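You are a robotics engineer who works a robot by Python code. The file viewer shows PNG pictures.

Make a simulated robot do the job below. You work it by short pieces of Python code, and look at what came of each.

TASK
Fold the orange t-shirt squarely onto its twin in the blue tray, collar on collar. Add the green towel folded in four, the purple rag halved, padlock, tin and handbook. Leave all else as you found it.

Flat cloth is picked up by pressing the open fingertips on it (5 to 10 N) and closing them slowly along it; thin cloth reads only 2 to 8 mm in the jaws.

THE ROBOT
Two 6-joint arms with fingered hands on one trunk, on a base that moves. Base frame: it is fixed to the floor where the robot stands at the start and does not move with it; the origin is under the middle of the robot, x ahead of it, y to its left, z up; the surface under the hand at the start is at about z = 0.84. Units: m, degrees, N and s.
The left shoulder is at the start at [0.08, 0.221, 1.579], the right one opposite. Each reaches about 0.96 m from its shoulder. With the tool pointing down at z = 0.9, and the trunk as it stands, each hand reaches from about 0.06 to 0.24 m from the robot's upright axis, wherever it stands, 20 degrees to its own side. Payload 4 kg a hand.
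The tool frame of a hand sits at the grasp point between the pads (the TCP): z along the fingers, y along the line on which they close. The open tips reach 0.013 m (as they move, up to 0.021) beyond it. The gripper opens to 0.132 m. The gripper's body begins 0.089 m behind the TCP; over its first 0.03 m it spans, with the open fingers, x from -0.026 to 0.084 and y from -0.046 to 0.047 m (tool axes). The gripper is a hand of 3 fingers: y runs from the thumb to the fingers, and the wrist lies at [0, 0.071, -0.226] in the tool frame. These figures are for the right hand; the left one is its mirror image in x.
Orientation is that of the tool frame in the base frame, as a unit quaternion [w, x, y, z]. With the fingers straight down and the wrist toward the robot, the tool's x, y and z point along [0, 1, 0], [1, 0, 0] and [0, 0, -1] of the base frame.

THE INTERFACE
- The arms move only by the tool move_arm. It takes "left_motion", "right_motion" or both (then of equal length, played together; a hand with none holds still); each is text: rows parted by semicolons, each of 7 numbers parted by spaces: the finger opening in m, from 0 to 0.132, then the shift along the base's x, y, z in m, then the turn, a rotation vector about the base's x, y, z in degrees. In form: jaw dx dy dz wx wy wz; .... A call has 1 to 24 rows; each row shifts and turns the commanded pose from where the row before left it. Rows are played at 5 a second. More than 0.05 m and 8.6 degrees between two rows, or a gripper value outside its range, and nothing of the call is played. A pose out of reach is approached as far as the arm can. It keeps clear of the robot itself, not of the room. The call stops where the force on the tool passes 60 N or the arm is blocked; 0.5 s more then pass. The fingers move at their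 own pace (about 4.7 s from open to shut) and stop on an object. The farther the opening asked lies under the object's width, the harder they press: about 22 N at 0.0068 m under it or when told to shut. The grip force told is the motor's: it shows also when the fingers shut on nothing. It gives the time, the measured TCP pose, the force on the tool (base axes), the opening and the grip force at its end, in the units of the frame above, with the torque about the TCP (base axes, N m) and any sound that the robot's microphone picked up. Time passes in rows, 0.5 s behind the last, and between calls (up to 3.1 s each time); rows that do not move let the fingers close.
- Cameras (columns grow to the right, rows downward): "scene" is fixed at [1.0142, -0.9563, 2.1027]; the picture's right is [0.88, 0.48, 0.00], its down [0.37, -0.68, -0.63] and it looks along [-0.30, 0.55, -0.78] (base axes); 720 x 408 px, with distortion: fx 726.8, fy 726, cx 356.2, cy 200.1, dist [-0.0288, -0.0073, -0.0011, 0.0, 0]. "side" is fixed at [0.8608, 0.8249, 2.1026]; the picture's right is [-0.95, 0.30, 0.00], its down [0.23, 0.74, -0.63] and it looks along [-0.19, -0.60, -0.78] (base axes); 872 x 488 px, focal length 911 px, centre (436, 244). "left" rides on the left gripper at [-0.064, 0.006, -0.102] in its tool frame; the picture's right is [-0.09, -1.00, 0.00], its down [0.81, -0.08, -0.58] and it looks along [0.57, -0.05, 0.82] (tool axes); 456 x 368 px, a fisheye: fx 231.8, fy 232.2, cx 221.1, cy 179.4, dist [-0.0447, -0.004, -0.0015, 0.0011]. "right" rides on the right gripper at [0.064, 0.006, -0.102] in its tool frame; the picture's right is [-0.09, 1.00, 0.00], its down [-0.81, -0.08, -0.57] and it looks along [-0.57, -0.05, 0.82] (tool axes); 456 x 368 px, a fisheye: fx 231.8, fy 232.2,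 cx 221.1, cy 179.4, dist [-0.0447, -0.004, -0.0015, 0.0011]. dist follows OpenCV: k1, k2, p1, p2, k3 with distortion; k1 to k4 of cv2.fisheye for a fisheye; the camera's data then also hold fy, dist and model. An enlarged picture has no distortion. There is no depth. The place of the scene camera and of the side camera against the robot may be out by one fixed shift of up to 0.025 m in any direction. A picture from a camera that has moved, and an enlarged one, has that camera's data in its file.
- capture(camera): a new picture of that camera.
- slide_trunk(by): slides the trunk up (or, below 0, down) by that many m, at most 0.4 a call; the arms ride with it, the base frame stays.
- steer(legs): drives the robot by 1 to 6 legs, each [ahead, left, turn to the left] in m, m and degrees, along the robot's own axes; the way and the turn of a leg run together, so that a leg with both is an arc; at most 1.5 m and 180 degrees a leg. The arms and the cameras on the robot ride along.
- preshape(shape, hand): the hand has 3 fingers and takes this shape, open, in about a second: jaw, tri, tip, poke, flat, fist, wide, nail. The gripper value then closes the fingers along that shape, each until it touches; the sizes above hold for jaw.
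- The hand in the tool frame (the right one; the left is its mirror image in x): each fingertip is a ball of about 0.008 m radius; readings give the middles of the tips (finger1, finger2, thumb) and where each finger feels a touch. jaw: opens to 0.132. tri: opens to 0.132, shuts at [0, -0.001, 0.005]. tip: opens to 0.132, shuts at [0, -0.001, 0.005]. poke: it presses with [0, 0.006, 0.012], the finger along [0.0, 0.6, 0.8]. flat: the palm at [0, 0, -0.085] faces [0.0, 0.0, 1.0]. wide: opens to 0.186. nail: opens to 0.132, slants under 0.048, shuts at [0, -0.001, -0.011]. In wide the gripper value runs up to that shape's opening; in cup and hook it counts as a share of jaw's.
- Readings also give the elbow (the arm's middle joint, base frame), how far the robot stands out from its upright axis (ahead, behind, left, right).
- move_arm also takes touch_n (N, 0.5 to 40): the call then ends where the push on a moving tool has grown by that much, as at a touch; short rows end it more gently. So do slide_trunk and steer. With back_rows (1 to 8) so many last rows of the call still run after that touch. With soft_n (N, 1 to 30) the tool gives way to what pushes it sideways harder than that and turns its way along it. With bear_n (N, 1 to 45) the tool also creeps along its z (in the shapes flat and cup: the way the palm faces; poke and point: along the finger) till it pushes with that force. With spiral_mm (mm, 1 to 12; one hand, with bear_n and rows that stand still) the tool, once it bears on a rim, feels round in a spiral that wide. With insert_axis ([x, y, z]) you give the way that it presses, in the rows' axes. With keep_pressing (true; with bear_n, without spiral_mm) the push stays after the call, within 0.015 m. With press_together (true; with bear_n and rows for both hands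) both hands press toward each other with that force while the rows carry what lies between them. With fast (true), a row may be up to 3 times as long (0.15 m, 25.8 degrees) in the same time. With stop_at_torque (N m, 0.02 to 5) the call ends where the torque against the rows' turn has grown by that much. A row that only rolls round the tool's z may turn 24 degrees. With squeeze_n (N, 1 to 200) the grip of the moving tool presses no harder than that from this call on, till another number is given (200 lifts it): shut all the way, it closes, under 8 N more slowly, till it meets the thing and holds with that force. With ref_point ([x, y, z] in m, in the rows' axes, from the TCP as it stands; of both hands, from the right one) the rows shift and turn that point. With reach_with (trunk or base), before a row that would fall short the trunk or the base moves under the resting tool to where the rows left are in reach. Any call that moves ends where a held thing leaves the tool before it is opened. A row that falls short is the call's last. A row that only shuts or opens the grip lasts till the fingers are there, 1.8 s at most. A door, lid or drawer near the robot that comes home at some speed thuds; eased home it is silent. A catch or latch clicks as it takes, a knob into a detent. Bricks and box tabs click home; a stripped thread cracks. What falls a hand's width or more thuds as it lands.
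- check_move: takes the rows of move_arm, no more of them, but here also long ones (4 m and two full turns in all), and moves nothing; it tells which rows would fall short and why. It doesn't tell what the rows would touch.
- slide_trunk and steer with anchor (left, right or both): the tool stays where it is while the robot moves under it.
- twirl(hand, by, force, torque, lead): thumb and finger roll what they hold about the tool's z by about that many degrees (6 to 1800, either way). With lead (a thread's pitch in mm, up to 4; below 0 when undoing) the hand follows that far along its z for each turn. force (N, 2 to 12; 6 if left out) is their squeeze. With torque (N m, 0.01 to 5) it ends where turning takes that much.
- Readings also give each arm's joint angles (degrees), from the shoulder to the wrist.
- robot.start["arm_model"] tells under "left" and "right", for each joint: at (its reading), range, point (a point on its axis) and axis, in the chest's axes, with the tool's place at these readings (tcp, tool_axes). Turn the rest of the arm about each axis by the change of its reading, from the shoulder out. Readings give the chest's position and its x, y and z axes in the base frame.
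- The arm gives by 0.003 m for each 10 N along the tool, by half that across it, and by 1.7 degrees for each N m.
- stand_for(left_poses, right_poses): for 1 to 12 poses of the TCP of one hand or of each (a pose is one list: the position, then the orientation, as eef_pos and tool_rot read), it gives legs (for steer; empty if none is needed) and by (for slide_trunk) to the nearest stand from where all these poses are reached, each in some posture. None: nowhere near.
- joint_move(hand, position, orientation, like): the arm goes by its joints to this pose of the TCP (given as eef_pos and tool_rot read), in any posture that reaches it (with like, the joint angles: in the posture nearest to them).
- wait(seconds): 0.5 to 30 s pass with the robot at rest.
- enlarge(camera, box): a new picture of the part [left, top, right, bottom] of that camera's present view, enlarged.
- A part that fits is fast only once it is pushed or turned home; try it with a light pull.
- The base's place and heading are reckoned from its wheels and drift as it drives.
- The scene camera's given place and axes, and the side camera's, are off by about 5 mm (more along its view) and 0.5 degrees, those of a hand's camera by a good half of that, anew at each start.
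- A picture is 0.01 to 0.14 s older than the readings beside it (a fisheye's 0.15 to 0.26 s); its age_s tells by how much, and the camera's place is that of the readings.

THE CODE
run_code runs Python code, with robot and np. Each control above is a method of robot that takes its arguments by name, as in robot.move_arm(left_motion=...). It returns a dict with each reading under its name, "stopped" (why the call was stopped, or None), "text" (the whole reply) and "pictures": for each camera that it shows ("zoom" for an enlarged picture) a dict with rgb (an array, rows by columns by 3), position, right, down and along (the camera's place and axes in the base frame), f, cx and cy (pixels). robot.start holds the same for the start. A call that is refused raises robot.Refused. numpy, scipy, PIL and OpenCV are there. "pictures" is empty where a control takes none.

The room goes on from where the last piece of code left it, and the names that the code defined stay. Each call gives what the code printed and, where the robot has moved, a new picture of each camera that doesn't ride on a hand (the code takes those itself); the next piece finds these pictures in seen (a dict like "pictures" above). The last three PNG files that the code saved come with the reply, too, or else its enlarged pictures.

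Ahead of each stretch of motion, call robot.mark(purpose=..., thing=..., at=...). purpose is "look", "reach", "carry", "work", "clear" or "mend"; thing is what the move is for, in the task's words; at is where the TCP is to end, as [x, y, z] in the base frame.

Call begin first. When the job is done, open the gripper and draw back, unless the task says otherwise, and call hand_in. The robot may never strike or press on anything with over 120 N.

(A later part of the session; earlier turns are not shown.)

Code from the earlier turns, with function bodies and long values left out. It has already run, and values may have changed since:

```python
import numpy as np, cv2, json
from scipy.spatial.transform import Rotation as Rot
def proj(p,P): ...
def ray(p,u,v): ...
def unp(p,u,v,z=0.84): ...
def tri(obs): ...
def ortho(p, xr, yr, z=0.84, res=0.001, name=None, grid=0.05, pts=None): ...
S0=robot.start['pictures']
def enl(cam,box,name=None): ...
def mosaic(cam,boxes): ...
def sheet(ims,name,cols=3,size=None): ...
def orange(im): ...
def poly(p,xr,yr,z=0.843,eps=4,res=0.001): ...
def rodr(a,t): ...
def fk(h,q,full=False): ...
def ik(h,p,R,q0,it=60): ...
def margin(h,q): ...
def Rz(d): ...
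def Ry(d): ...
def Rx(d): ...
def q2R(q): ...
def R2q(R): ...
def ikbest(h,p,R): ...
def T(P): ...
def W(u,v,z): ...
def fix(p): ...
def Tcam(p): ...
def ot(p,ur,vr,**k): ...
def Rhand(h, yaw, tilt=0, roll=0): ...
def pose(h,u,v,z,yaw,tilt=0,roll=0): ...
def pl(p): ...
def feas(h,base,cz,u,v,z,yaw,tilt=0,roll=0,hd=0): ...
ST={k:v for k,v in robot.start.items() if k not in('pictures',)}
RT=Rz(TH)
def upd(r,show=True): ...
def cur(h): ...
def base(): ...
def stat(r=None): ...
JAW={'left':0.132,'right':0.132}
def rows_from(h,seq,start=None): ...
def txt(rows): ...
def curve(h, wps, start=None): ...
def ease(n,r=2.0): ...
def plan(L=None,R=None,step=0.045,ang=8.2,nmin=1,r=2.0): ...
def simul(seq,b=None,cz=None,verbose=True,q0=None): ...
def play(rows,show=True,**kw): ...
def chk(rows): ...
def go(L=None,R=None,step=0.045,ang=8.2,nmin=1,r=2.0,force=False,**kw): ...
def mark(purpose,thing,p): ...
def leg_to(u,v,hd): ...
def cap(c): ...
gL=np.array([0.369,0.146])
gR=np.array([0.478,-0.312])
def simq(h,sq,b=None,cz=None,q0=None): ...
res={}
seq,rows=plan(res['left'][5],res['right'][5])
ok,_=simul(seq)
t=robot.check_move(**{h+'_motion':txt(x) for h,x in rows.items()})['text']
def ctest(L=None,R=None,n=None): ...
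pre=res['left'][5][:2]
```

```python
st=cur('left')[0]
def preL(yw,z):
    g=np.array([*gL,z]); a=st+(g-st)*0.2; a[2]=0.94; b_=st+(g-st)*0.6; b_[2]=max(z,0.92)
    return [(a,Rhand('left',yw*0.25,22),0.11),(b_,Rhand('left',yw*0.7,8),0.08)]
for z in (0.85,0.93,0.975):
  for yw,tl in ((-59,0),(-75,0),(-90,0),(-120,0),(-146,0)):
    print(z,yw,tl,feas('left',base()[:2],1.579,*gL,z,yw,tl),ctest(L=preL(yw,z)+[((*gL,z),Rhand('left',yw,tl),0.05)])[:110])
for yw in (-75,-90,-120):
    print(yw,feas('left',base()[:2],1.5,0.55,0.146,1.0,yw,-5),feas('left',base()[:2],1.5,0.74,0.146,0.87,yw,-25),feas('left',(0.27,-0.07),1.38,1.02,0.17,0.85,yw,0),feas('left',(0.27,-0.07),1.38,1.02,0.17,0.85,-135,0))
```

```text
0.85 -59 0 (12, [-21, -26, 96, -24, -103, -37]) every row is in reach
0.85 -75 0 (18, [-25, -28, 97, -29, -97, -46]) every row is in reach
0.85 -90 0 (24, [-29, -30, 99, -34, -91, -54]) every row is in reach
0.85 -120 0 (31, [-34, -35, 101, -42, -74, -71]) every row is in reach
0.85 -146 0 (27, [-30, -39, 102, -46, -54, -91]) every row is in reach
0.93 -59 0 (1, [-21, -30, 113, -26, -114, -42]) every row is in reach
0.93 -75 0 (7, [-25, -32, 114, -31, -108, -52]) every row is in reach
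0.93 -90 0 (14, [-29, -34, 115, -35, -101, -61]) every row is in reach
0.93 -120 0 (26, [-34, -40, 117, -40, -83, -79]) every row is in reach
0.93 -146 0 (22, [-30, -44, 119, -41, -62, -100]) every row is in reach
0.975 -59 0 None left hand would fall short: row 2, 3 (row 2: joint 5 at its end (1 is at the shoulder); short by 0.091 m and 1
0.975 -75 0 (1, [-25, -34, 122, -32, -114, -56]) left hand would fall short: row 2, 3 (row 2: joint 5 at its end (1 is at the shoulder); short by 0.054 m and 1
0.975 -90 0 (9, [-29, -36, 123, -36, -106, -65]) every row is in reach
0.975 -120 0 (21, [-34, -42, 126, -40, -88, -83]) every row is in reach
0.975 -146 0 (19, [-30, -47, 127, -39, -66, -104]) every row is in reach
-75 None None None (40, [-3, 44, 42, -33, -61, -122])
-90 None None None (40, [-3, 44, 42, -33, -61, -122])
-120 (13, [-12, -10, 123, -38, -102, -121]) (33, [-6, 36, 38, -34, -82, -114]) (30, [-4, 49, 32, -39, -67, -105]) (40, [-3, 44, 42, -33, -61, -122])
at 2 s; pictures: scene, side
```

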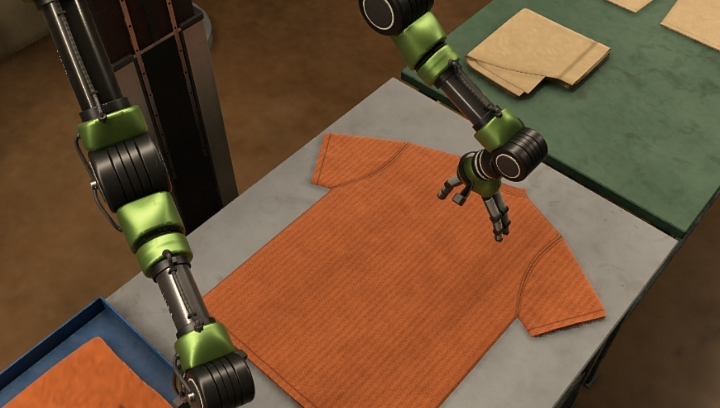

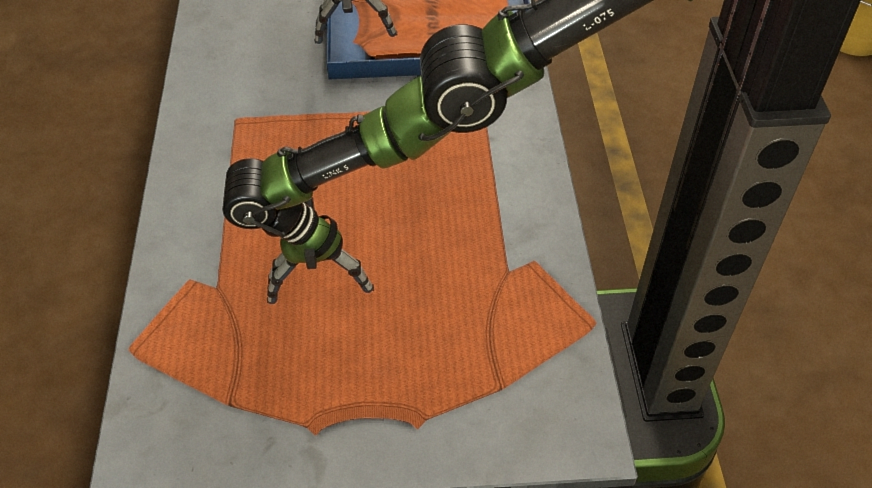

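```python
def safe(rows):
    n=len(next(iter(rows.values())))
    if n>24:
        k=int(np.ceil(n/24)); rr={}
        for h,x in rows.items():
            o=[]
            for i in range(0,n,k):
                blk=x[i:i+k]; Rm=Rot.identity()
                for b in blk: Rm=Rot.from_rotvec(b[4:7],degrees=True)*Rm
                o.append([blk[-1][0],*blk[:,1:4].sum(0),*Rm.as_rotvec(degrees=True)])
            rr[h]=o
        rows=rr
    t=robot.check_move(**{h+'_motion':txt(x) for h,x in rows.items()})['text']
    if 'would fall short' in t or 'every row is in reach' not in t: print(t); return False
    return True
def go(L=None,R=None,step=0.045,ang=8.2,nmin=1,r=2.0,dry=False,**kw):
    seq,rows=plan(L,R,step,ang,nmin,r); ok,_=simul(seq)
    if not safe(rows): raise RuntimeError('not reachable')
    if dry: return
    return play(rows,**kw)
gL=np.array([0.370,0.146])
st=cur('left')[0]; g=np.array([*gL,0.885])
L=[((*(st+(g-st)*0.2)[:2],0.93),Rhand('left',-15,22),0.11),((*(st+(g-st)*0.65)[:2],0.91),Rhand('left',-48,12),0.08),(g,Rhand('left',-62,0),0.055)]
st=cur('right')[0]; g=np.array([*gR,0.885])
R=[((*(st+(g-st)*0.25)[:2],0.935),Rhand('right',12,26),0.11),((*(st+(g-st)*0.7)[:2],0.915),Rhand('right',60,14),0.08),(g,Rhand('right',92,0),0.055)]
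mark('reach','orange t-shirt',(*gL,0.885))
go(L,R)
R2=cap('right'); L2=cap('left')
ot(L2,(0.15,0.65),(-0.1,0.4),z=0.841,res=0.0007,name='o1.png');
ot(R2,(0.25,0.75),(-0.6,-0.1),z=0.841,res=0.0007,name='o2.png');
print(ST['left_fingertips'],ST['right_fingertips'])
```

```text
sim left: n=16 margin 3 err 0.0009 maxstep 28 end [ -22  -28  104  -26 -107  -41]
  sim right: n=16 margin 2 err 0.0001 maxstep 15 end [ 21 -17  97  38 -94  69]
L [0.3656 0.1479 0.8875] y [ 0.47 -0.88  0.  ] z [ 0. -0. -1.] w 0.0539 g 0.0 F [ 0.5  0.3 -0.2] q [ -21  -30  106  -26 -106  -42]
R [ 0.4762 -0.3098  0.8871] y [-0.03 -1.    0.  ] z [-0. -0. -1.] w 0.0536 g 0.1 F [-0.1 -0.5  0.2] q [ 20 -18  98  38 -94  70]
base [ 0.162 -0.073  0.15 ] chest z 1.5788 t 6.0
[[-0.012, 0.0355, 0.0043], [0.0117, 0.0345, 0.0055], [0.0004, -0.0365, 0.0042]] [[0.0123, 0.0346, 0.005], [-0.012, 0.0344, 0.0052], [-0.0003, -0.0358, 0.0037]]
at 6 s; pictures: scene, side, o1.png, o2.png
```

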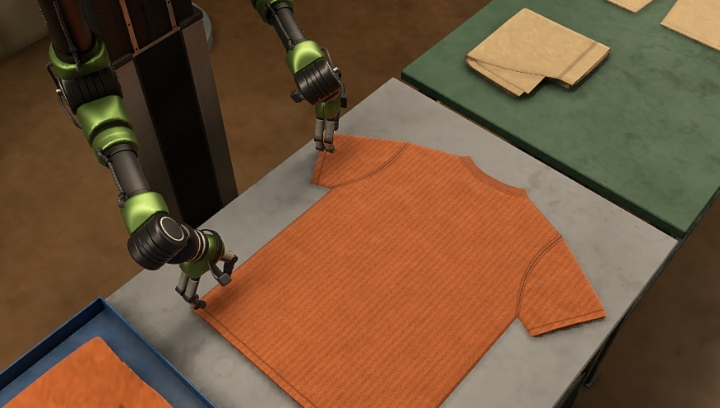

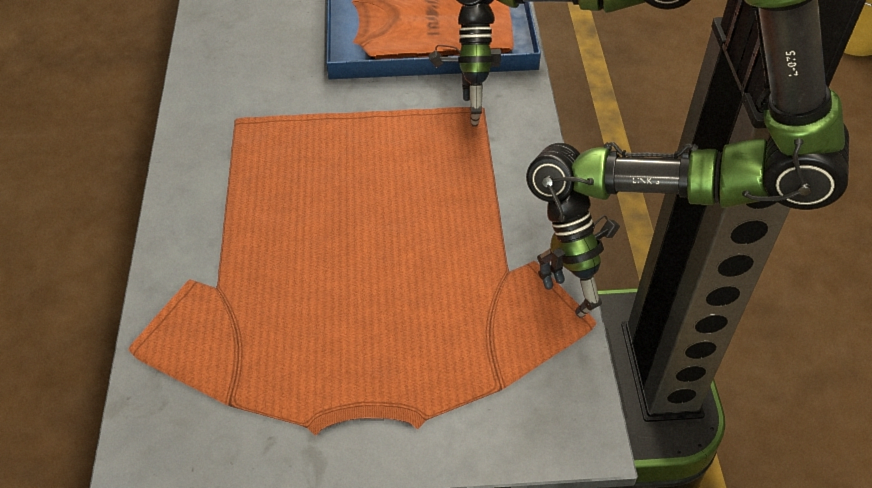

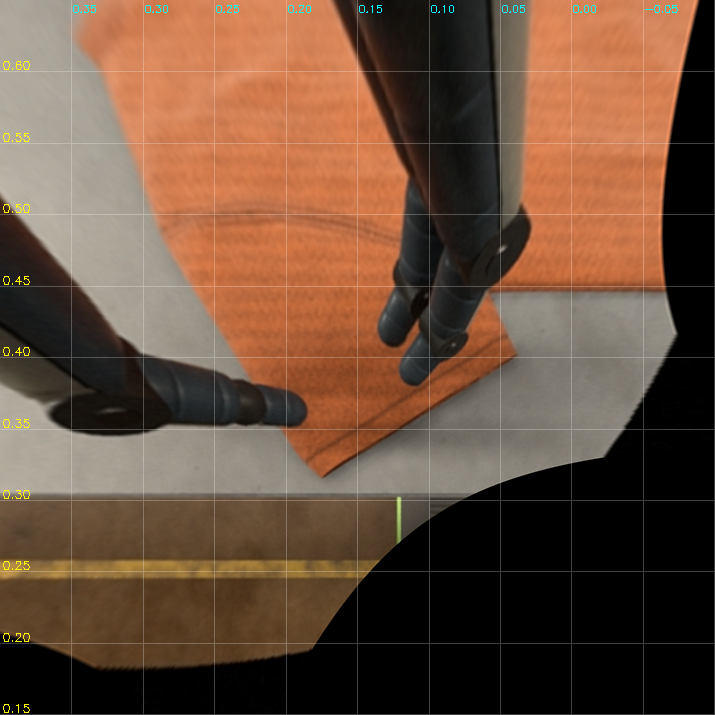

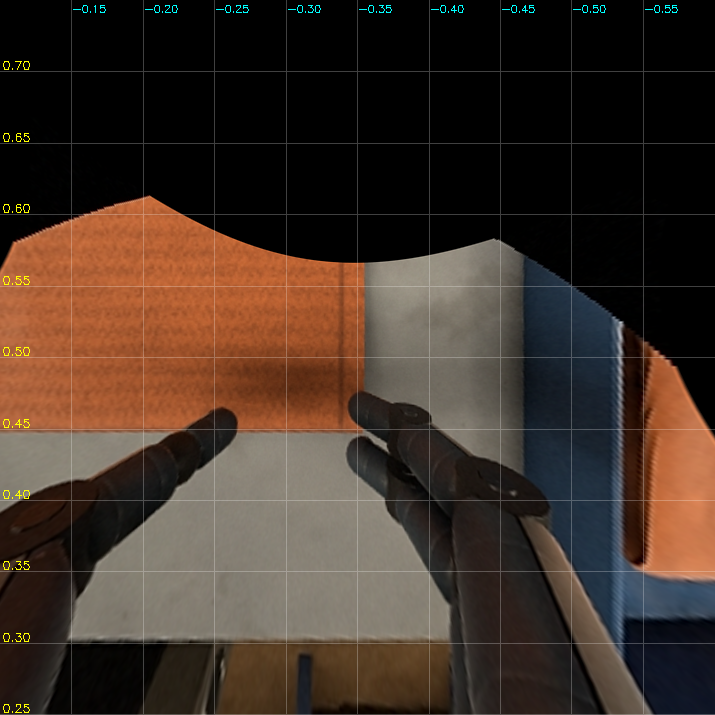

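```python
mark('reach','orange t-shirt',(*gL,0.855))
def rows_lin(d,n,jaw,w=(0,0,0)):
    dd=RT@np.asarray(d,float)/n; ww=RT@np.asarray(w,float)/n
    js=np.full(n,jaw) if np.isscalar(jaw) else np.asarray(jaw)
    return np.array([[js[i],*dd,*ww] for i in range(n)])
rl=np.vstack([rows_lin((0.002,-0.001,-0.024),2,0.055),rows_lin((0,0,0),5,0.055)])
rr=np.vstack([rows_lin((0.0,0.002,-0.024),2,0.055),rows_lin((0,0,0),5,0.055)])
r=play({'left':rl[:2],'right':rr[:2]},touch_n=5)
r=play({'left':rl[2:],'right':rr[2:]},bear_n=7); print(r['text'])
```

```text
L [0.3671 0.147  0.8637] y [ 0.47 -0.88  0.  ] z [ 0. -0. -1.] w 0.0546 g 0.1 F [0.3 0.4 0.3] q [ -21  -28  100  -26 -103  -40]
R [ 0.4755 -0.3081  0.8631] y [-0.03 -1.    0.  ] z [-0. -0. -1.] w 0.0555 g 0.1 F [ 0.7 -0.3  0.1] q [ 20 -17  93  38 -90  68]
base [ 0.162 -0.073  0.15 ] chest z 1.5788 t 7.5
L [0.3675 0.1469 0.8555] y [ 0.47 -0.88  0.01] z [ 0. -0. -1.] w 0.0546 g 0.0 F [-0.9 -0.7  5. ] q [ -21  -28   98  -26 -102  -40]
R [ 0.4754 -0.308   0.8553] y [-0.03 -1.    0.  ] z [-0. -0. -1.] w 0.0555 g 0.1 F [-1.4  0.4  7. ] q [ 20 -17  91  38 -89  67]
base [ 0.162 -0.073  0.15 ] chest z 1.579 t 8.9
t: 8.9
left_eef_pos: [0.3916, 0.0574, 0.8555]
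left_tool_rot: [0.003, 0.992, 0.127, 0.001]
left_contact_force: [-1.0, -0.5, 5.0]
left_mean force: [0.14, -0.03, 0.89]
left_ft_torque: [-0.16, -0.14, -0.05]
left_width: 0.0546
left_gripper_force: 0.0
left_shape: jaw
left_fingertips: [[-0.012, 0.0355, 0.0043], [0.0117, 0.0345, 0.0055], [0.0004, -0.0365, 0.0042]]
left_joint angles: [-20.7, -27.5, 0.0, 98.5, -25.5, -101.6, -39.6]
left_elbow: [0.151, 0.164, 1.229]
right_eef_pos: [0.3907, -0.4101, 0.8553]
right_tool_rot: [0.001, 0.991, -0.132, -0.001]
right_contact_force: [-1.3, 0.7, 7.0]
right_mean force: [-0.2, -0.21, 1.39]
right_ft_torque: [-0.12, 0.04, -0.02]
right_width: 0.0555
right_gripper_force: 0.1
right_shape: jaw
right_fingertips: [[0.0116, 0.0349, 0.0051], [-0.012, 0.035, 0.0039], [-0.0001, -0.0376, 0.0042]]
right_joint angles: [19.6, -16.7, 0.0, 91.2, 37.6, -89.1, 66.8]
right_elbow: [0.105, -0.305, 1.209]
left joints allow a turn about the tool's z of: [100.0, -110.0]
right joints allow a turn about the tool's z of: [80.0, -260.0]
trunk travel left (down, up): [-0.831, 0.009]
robot x, y, heading: [0.1405, -0.1082, -13.3]
stands out: [0.4, 0.29, 0.34, 0.37]
chest position: [0.1377, -0.1099, 1.579]
chest axes: [[0.973, -0.2306, 0.0002], [0.2306, 0.973, -0.0002], [-0.0002, 0.0003, 1.0]]
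at 9 s; pictures: scene, side
```

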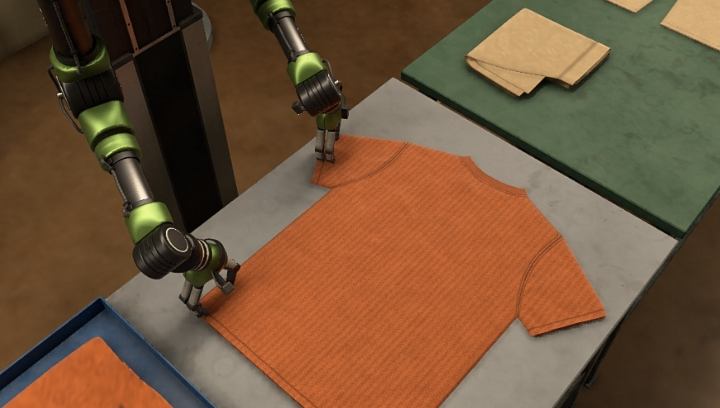

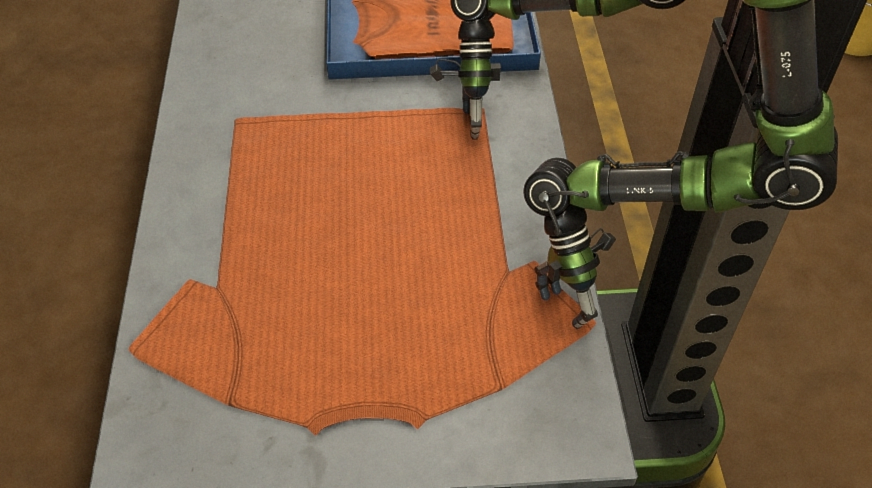

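```python
def pinch(sh,n=None,bear=7,**kw):
    # sh: {hand:(du,dv)} shift while closing
    n=n or int(np.ceil(max(JAW[h] for h in sh)/0.0052))
    rows={h:np.vstack([rows_lin((d[0],d[1],0),n,np.linspace(JAW[h],0,n+1)[1:]),rows_lin((0,0,0),3,0.0)]) for h,d in sh.items()}
    r=play(rows,bear_n=bear,**kw)
    for l in r['text'].split('\n'):
        if 'finger' in l or 'feel' in l: print(l)
    return r
def hands(name='h.png',box=None):
    ims=[]
    for c in('left','right'):
        p=cap(c) if box is None else enl(c,box)
        ims.append(cv2.resize(p['rgb'],None,fx=1.5,fy=1.5,interpolation=cv2.INTER_CUBIC))
    sheet(ims,name,cols=2)
def around(cam,P,half=60,name=None):
    p=fix(S0[cam]); uv=proj(p,W(*P)); H,Wd=p['rgb'].shape[:2]; hw=half*Wd/H
    cx=np.clip(uv[0],hw,Wd-hw); cy=np.clip(uv[1],half,H-half)
    return enl(cam,(int(cx-hw),int(cy-half),int(cx+hw),int(cy+half)),name)
mark('work','orange t-shirt',(*gL,0.855))
r=pinch({'left':(0,0),'right':(0,0.022)})
hands(box=(130,70,330,250))
sheet([around('side',cur('left')[0],40)['rgb'],around('side',cur('right')[0],40)['rgb'],around('scene',cur('left')[0],35)['rgb'],around('scene',cur('right')[0],35)['rgb']],'s.png',cols=2)
```

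```text
L [0.3683 0.1462 0.853 ] y [ 0.47 -0.88  0.01] z [ 0. -0. -1.] w 0.0121 g 21.8 F [ 0.8 -1.7  7.4] q [ -21  -27   98  -26 -101  -39]
R [ 0.4764 -0.2869  0.8531] y [-0.03 -1.    0.  ] z [ 0. -0. -1.] w 0.0102 g 22.0 F [-0.1 -2.1  8.1] q [ 15 -18  92  39 -86  70]
base [ 0.162 -0.073  0.15 ] chest z 1.5788 t 12.2
left_fingertips: [[-0.0123, 0.0101, 0.0027], [0.0115, 0.0091, 0.0029], [0.0001, -0.0063, 0.0002]]
right_fingertips: [[0.0118, 0.008, 0.0026], [-0.0123, 0.0088, 0.0033], [-0.0005, -0.0056, -0.0008]]
at 12 s; pictures: scene, side, h.png, s.png
```

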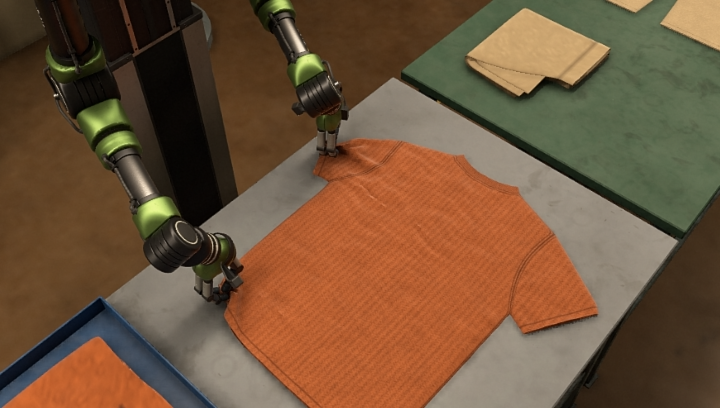

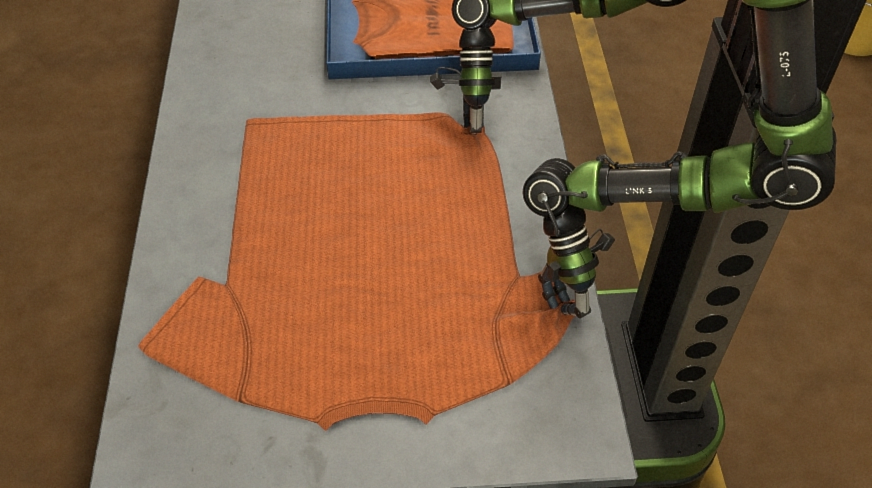

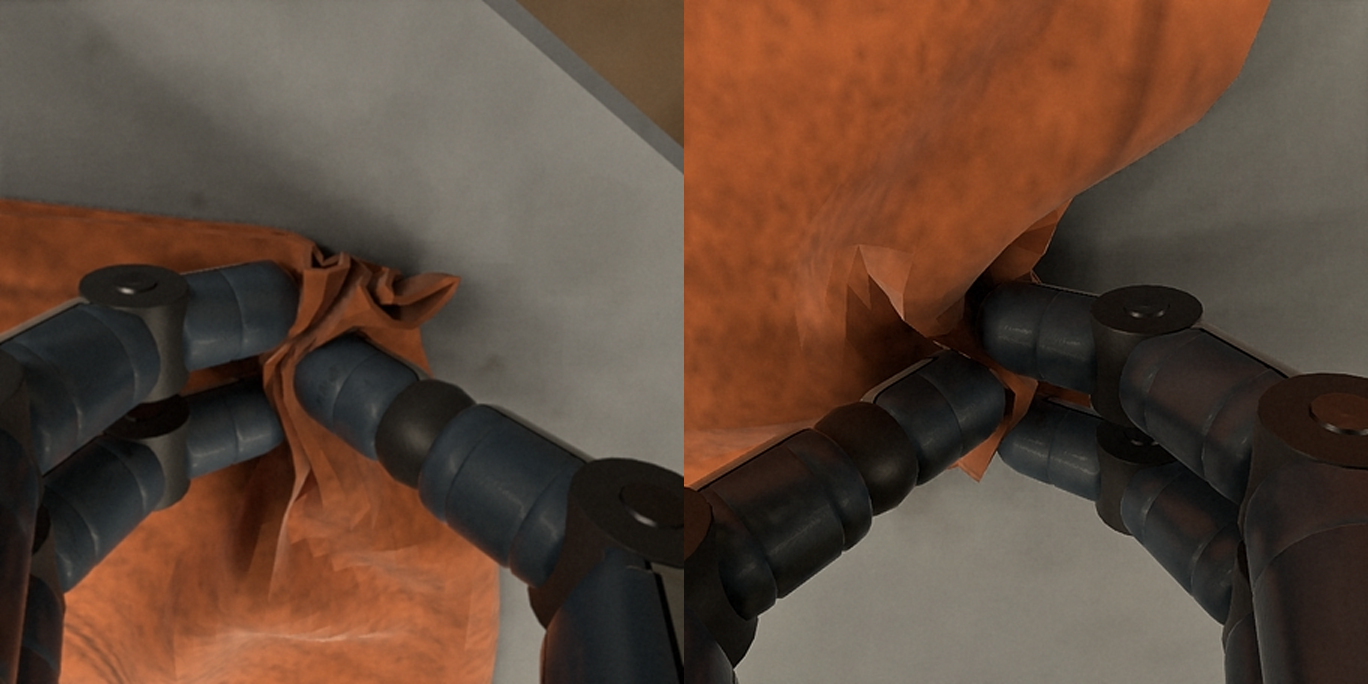

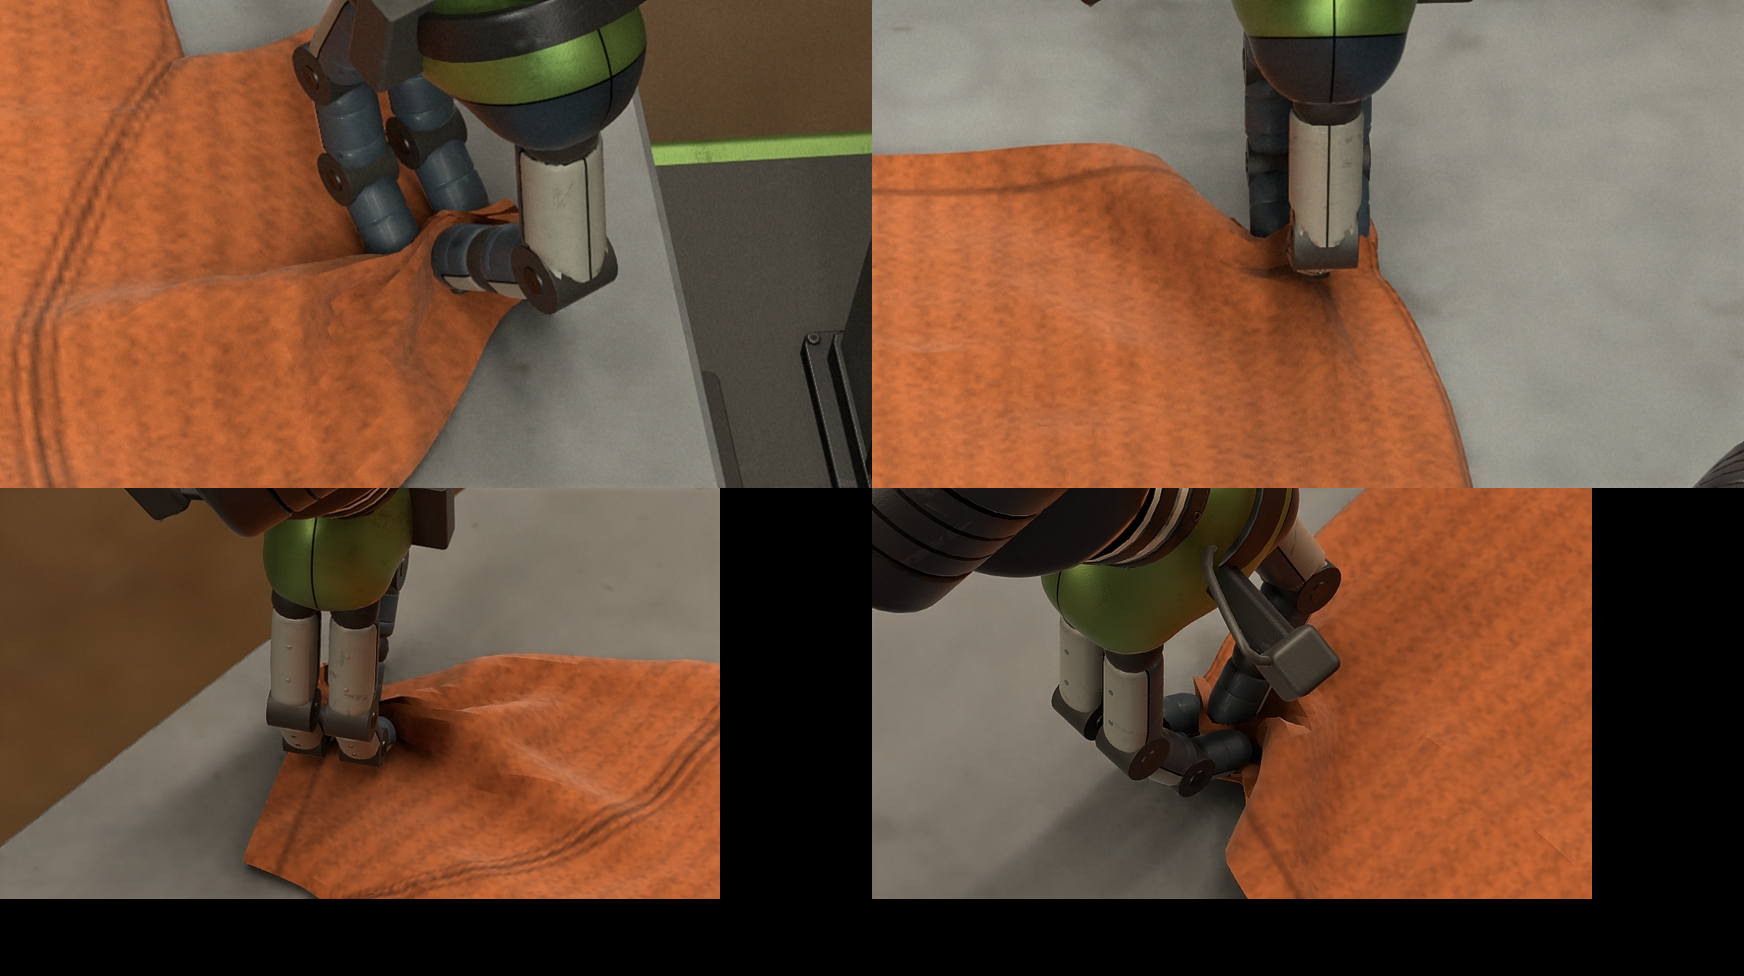

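```python
def polyT(p,ur,vr,z=0.845,eps=4): return poly(Tcam(p),ur,vr,z=z,eps=eps).tolist()
def tops(z=0.845,ur=(0.28,1.12),vr=(-0.5,0.45),both=False,res=0.001,pr=True):
    sd=fix(enl('side',(100,60,640,488))); sc=fix(cap('scene'))
    ot(sd,ur,vr,z=z,res=res,name='o1.png')
    if pr: print('side',polyT(sd,ur,(-0.46,0.45),z))
    if both:
        ot(sc,ur,vr,z=z,res=res,name='o2.png')
        if pr: print('scene',polyT(sc,ur,(-0.46,0.45),z))
    return sd,sc
sd,sc=tops()
```

```text
side [[1.064, 0.173], [1.038, 0.196], [0.901, 0.28], [0.792, 0.319], [0.763, 0.339], [0.746, 0.327], [0.695, 0.316], [0.638, 0.322], [0.607, 0.339], [0.593, 0.325], [0.481, 0.284], [0.444, 0.261], [0.389, 0.213], [0.355, 0.161], [0.377, 0.165], [0.376, 0.142], [0.405, 0.141], [0.395, 0.123], [0.398, 0.067], [0.424, 0.072], [0.432, 0.067], [0.437, -0.187], [0.446, -0.254], [0.459, -0.293], [0.47, -0.282], [0.47, -0.27], [0.477, -0.269], [0.483, -0.279], [0.498, -0.284], [0.496, -0.3], [0.522, -0.337], [0.544, -0.347], [0.761, -0.354], [0.922, -0.352], [0.933, 0.053], [0.941, 0.055], [0.983, 0.036], [1.063, 0.16]]
at 12 s; pictures: o1.png
```

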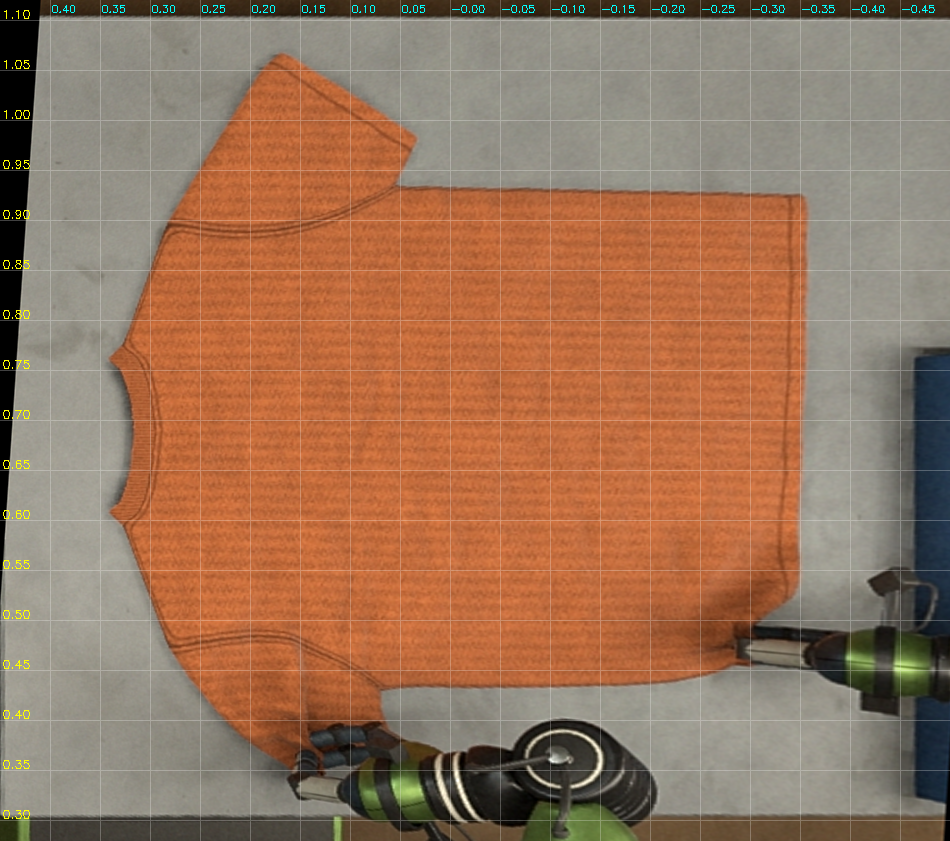

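```python
def arc(h,p1,H,rot,jaw=0.0,p0=None):
    p0=cur(h)[0] if p0 is None else p0; p1=np.asarray(p1,float)
    def f(t):
        s=(1-np.cos(np.pi*t))/2; s=0.75*s+0.25*t
        p=p0+(p1-p0)*s; p=p.copy(); p[2]=p0[2]+(p1[2]-p0[2])*t+H*np.sin(np.pi*t)**0.9 if t<1 else p1[2]
        return p,rot(t),jaw
    return f
fL=arc('left',(0.712,0.148,0.875),0.115,lambda t:Rhand('left',-62-58*min(1,t*1.6),np.interp(t,[0,0.2,0.6,1],[0,6,2,-12])))
fR=arc('right',(0.595,-0.287,0.872),0.042,lambda t:Rhand('right',92+10*t,-25*t**1.5))
go(fL,fR,step=0.03,dry=True)
mark('work','orange t-shirt',(0.712,0.148,0.875))
go(fL,fR,step=0.03)
sd,sc=tops(both=True)
hands()
```

```text
sim left: n=19 margin 12 err 0.0000 maxstep 10 end [  -7   23   49  -37  -70 -104]
  sim right: n=19 margin 19 err 0.0001 maxstep 5 end [  8  14  57  36 -92  97]
  sim left: n=19 margin 12 err 0.0000 maxstep 10 end [  -7   23   49  -37  -70 -104]
  sim right: n=19 margin 19 err 0.0001 maxstep 5 end [  8  14  57  36 -92  97]
L [0.711  0.1479 0.8719] y [-0.49 -0.87  0.1 ] z [-0.21  0.01 -0.98] w 0.0071 g 21.7 F [ 0.1 -0.1  0.1] q [  -7   21   50  -38  -70 -104]
R [ 0.5942 -0.2869  0.8683] y [-0.19 -0.98  0.09] z [-0.42 -0.   -0.91] w 0.0068 g 22.1 F [0.2 0.  1.7] q [  8  14  58  37 -92  98]
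base [ 0.162 -0.073  0.15 ] chest z 1.5788 t 16.7
side [[1.051, 0.187], [0.903, 0.279], [0.775, 0.326], [0.762, 0.34], [0.741, 0.325], [0.697, 0.316], [0.641, 0.322], [0.607, 0.339], [0.576, 0.315], [0.549, -0.143], [0.566, -0.146], [0.626, -0.135], [0.652, -0.108], [0.702, -0.12], [0.717, -0.108], [0.711, -0.052], [0.72, -0.039], [0.72, -0.013], [0.69, 0.046], [0.672, 0.037], [0.662, 0.056], [0.674, 0.075], [0.684, 0.078], [0.682, 0.102], [0.693, 0.141], [0.701, 0.141], [0.701, 0.132], [0.71, 0.141], [0.702, 0.141], [0.704, 0.151], [0.71, 0.151], [0.711, 0.144], [0.712, 0.154], [0.732, 0.156], [0.762, 0.143], [0.768, 0.094], [0.78, 0.084], [0.788, 0.054], [0.798, 0.043], [0.797, 0.005], [0.791, -0.006], [0.792, -0.067], [0.782, -0.095], [0.802, -0.13], [0.805, -0.166], [0.798, -0.188], [0.78, -0.209], [0.747, -0.226], [0.71, -0.214], [0.69, -0.233], [0.674, -0.239], [0.67, -0.25], [0.658, -0.258], [0.628, -0.238], [0.555, -0.25], [0.552, -0.272], [0.568, -0.351], [0.573, -0.346], [0.574, -0.313], [0.567, -0.295], [0.575, -0.292], [0.579, -0.299], [0.592, -0.294], [0.614, -0.259], [0.621, -0.26], [0.619, -0.292], [0.632, -0.296], [0.647, -0.351], [0.912, -0.355], [0.924, -0.35], [0.933, 0.052], [0.941, 0.055], [0.981, 0.035], [1.064, 0.162], [1.065, 0.172]]
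scene [[1.052, 0.183], [0.904, 0.273], [0.79, 0.314], [0.762, 0.334], [0.724, 0.318], [0.693, 0.314], [0.717, 0.28], [0.719, 0.242], [0.731, 0.228], [0.725, 0.2], [0.733, 0.181], [0.741, 0.177], [0.752, 0.141], [0.727, 0.089], [0.705, 0.078], [0.683, 0.044], [0.658, -0.122], [0.632, -0.217], [0.624, -0.225], [0.621, -0.256], [0.677, -0.275], [0.681, -0.291], [0.667, -0.298], [0.638, -0.287], [0.609, -0.341], [0.585, -0.35], [0.775, -0.355], [0.931, -0.215], [0.935, 0.047], [0.943, 0.049], [0.982, 0.033], [1.065, 0.166]]
at 17 s; pictures: scene, side, o1.png, o2.png, h.png
```

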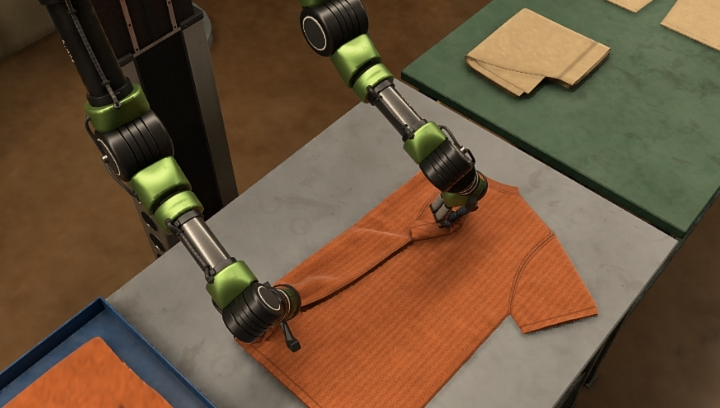

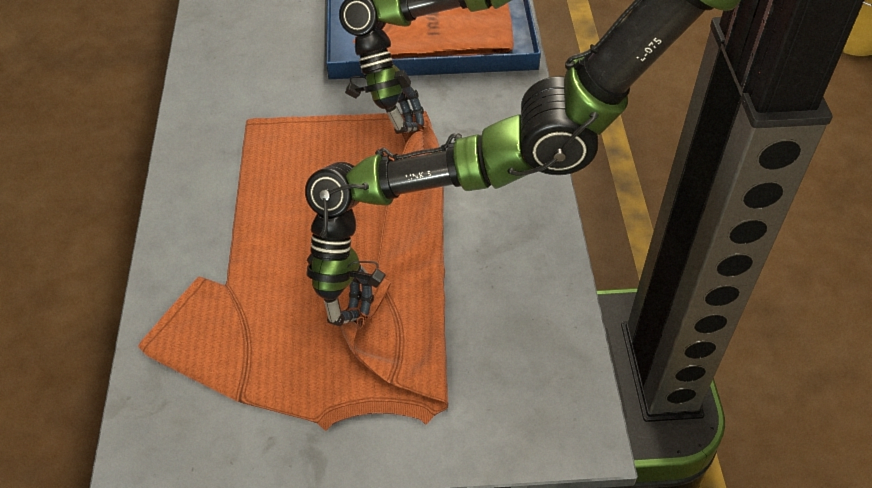

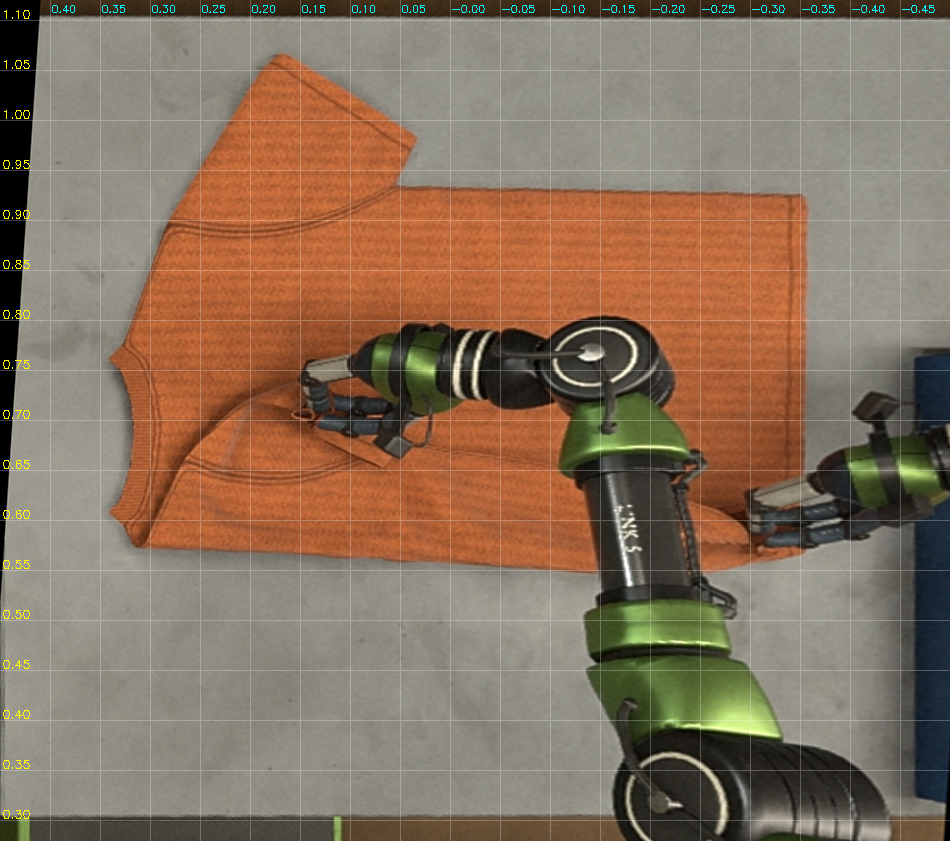

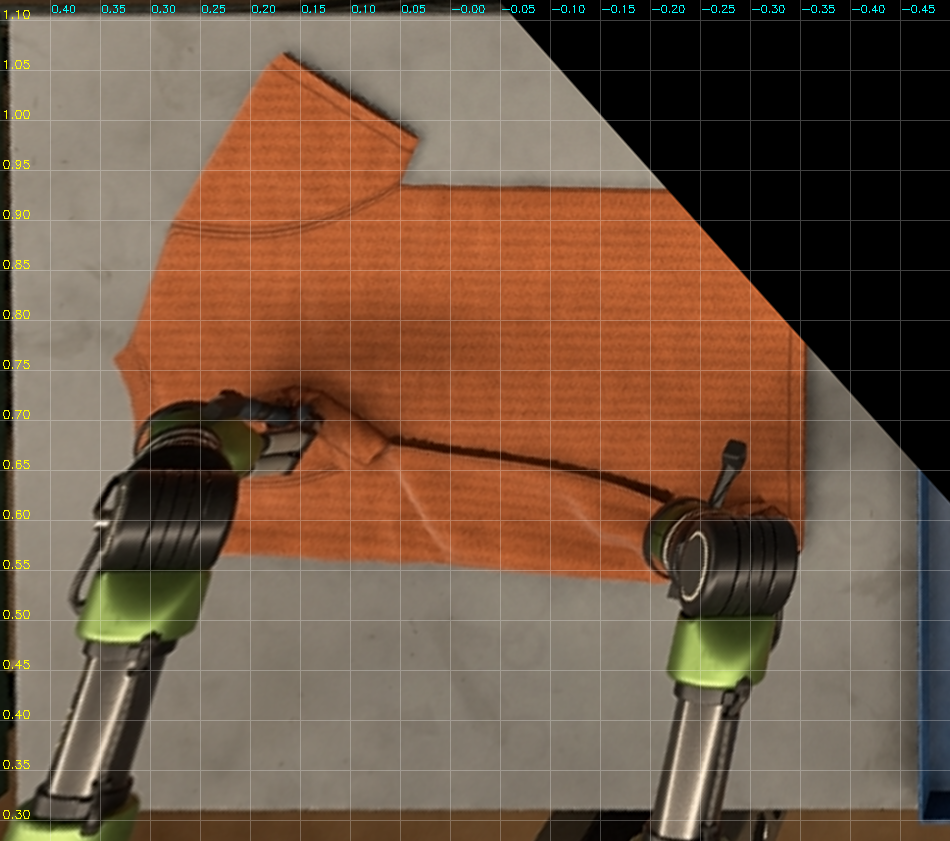

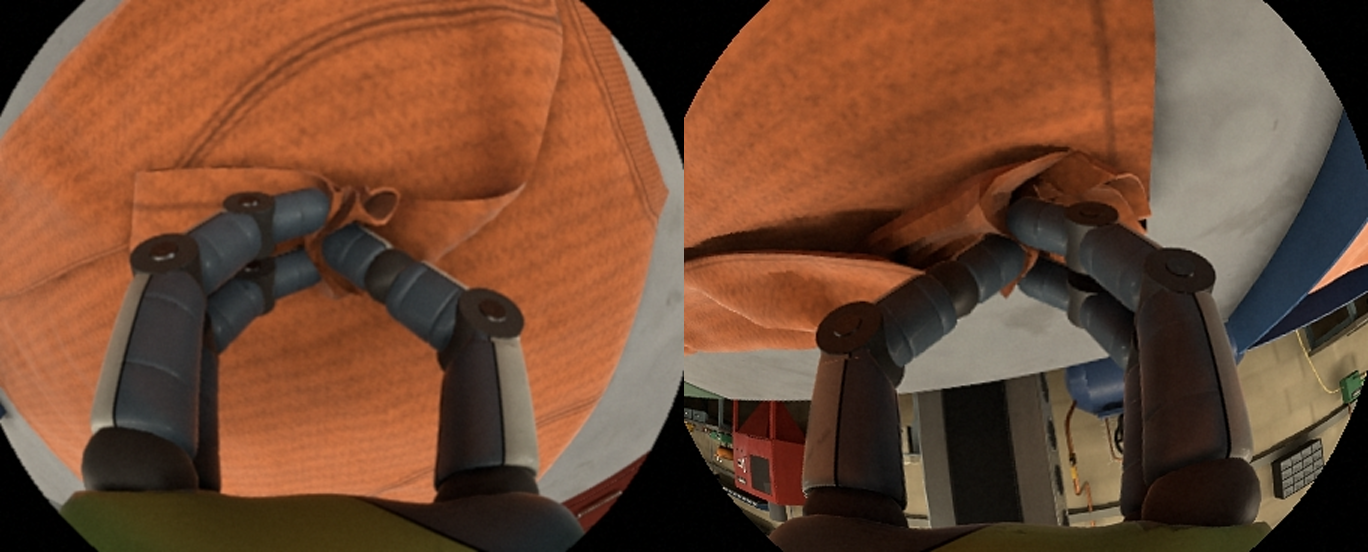

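```python
mark('clear','orange t-shirt',(0.72,0.148,0.92))
js=np.linspace(0.007,0.055,9)[1:]
rl=np.vstack([rows_lin((0.0,0,0.002),8,js),rows_lin((0.008,0,0.05),3,0.055)])
rr=np.vstack([rows_lin((0.012,-0.022,0.004),8,js),rows_lin((0.02,0,0.05),3,0.055)])
play({'left':rl,'right':rr})
sd,sc=tops(both=True)
hands()
```

```text
L [0.7195 0.1487 0.9234] y [-0.49 -0.87  0.1 ] z [-0.21  0.01 -0.98] w 0.0549 g 0.0 F [-0.1  0.1 -0.8] q [  -7   19   63  -36  -78 -111]
R [ 0.627  -0.3087  0.9223] y [-0.19 -0.98  0.09] z [-0.42 -0.   -0.91] w 0.0536 g 0.1 F [-0.2  0.1  0.8] q [  10   16   64   36 -100  101]
base [ 0.162 -0.073  0.15 ] chest z 1.5788 t 20.1
side [[1.051, 0.187], [0.901, 0.28], [0.775, 0.326], [0.762, 0.34], [0.741, 0.325], [0.696, 0.316], [0.641, 0.322], [0.607, 0.339], [0.576, 0.315], [0.549, -0.176], [0.64, -0.174], [0.645, -0.166], [0.656, -0.165], [0.664, -0.152], [0.724, -0.176], [0.735, -0.165], [0.726, -0.108], [0.736, -0.089], [0.736, -0.065], [0.71, -0.022], [0.685, -0.011], [0.674, 0.01], [0.693, 0.071], [0.703, 0.069], [0.705, 0.038], [0.713, 0.062], [0.725, 0.057], [0.728, 0.01], [0.759, 0.05], [0.759, 0.1], [0.734, 0.123], [0.737, 0.138], [0.747, 0.141], [0.787, 0.115], [0.785, 0.053], [0.798, 0.039], [0.806, 0.007], [0.816, -0.003], [0.816, -0.042], [0.809, -0.053], [0.81, -0.121], [0.798, -0.155], [0.818, -0.185], [0.823, -0.229], [0.808, -0.264], [0.768, -0.294], [0.737, -0.286], [0.722, -0.268], [0.7, -0.287], [0.676, -0.294], [0.662, -0.31], [0.655, -0.31], [0.63, -0.284], [0.555, -0.285], [0.568, -0.354], [0.589, -0.347], [0.62, -0.348], [0.629, -0.338], [0.635, -0.338], [0.648, -0.355], [0.909, -0.355], [0.924, -0.35], [0.933, 0.052], [0.941, 0.055], [0.981, 0.035], [1.065, 0.164]]
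scene [[0.762, 0.334], [0.707, 0.313], [0.707, 0.306], [0.727, 0.288], [0.719, 0.217], [0.708, 0.215], [0.701, 0.222], [0.699, 0.248], [0.691, 0.255], [0.673, 0.235], [0.67, 0.182], [0.673, 0.171], [0.69, 0.16], [0.686, 0.146], [0.67, 0.146], [0.656, 0.16], [0.635, 0.169], [0.619, 0.192], [0.625, 0.25], [0.62, 0.261], [0.571, 0.27], [0.541, -0.218], [0.568, -0.206], [0.561, -0.203], [0.566, -0.191], [0.598, -0.193], [0.628, -0.216], [0.632, -0.245], [0.625, -0.244], [0.625, -0.237], [0.629, -0.261], [0.693, -0.283], [0.688, -0.302], [0.669, -0.302], [0.647, -0.286], [0.622, -0.278], [0.613, -0.298], [0.615, -0.338], [0.604, -0.354], [0.777, -0.354], [0.931, -0.215], [0.935, 0.047], [0.943, 0.049], [0.982, 0.033], [1.065, 0.166], [1.045, 0.188], [0.904, 0.273], [0.778, 0.319]]
at 20 s; pictures: scene, side, o1.png, o2.png, h.png
```

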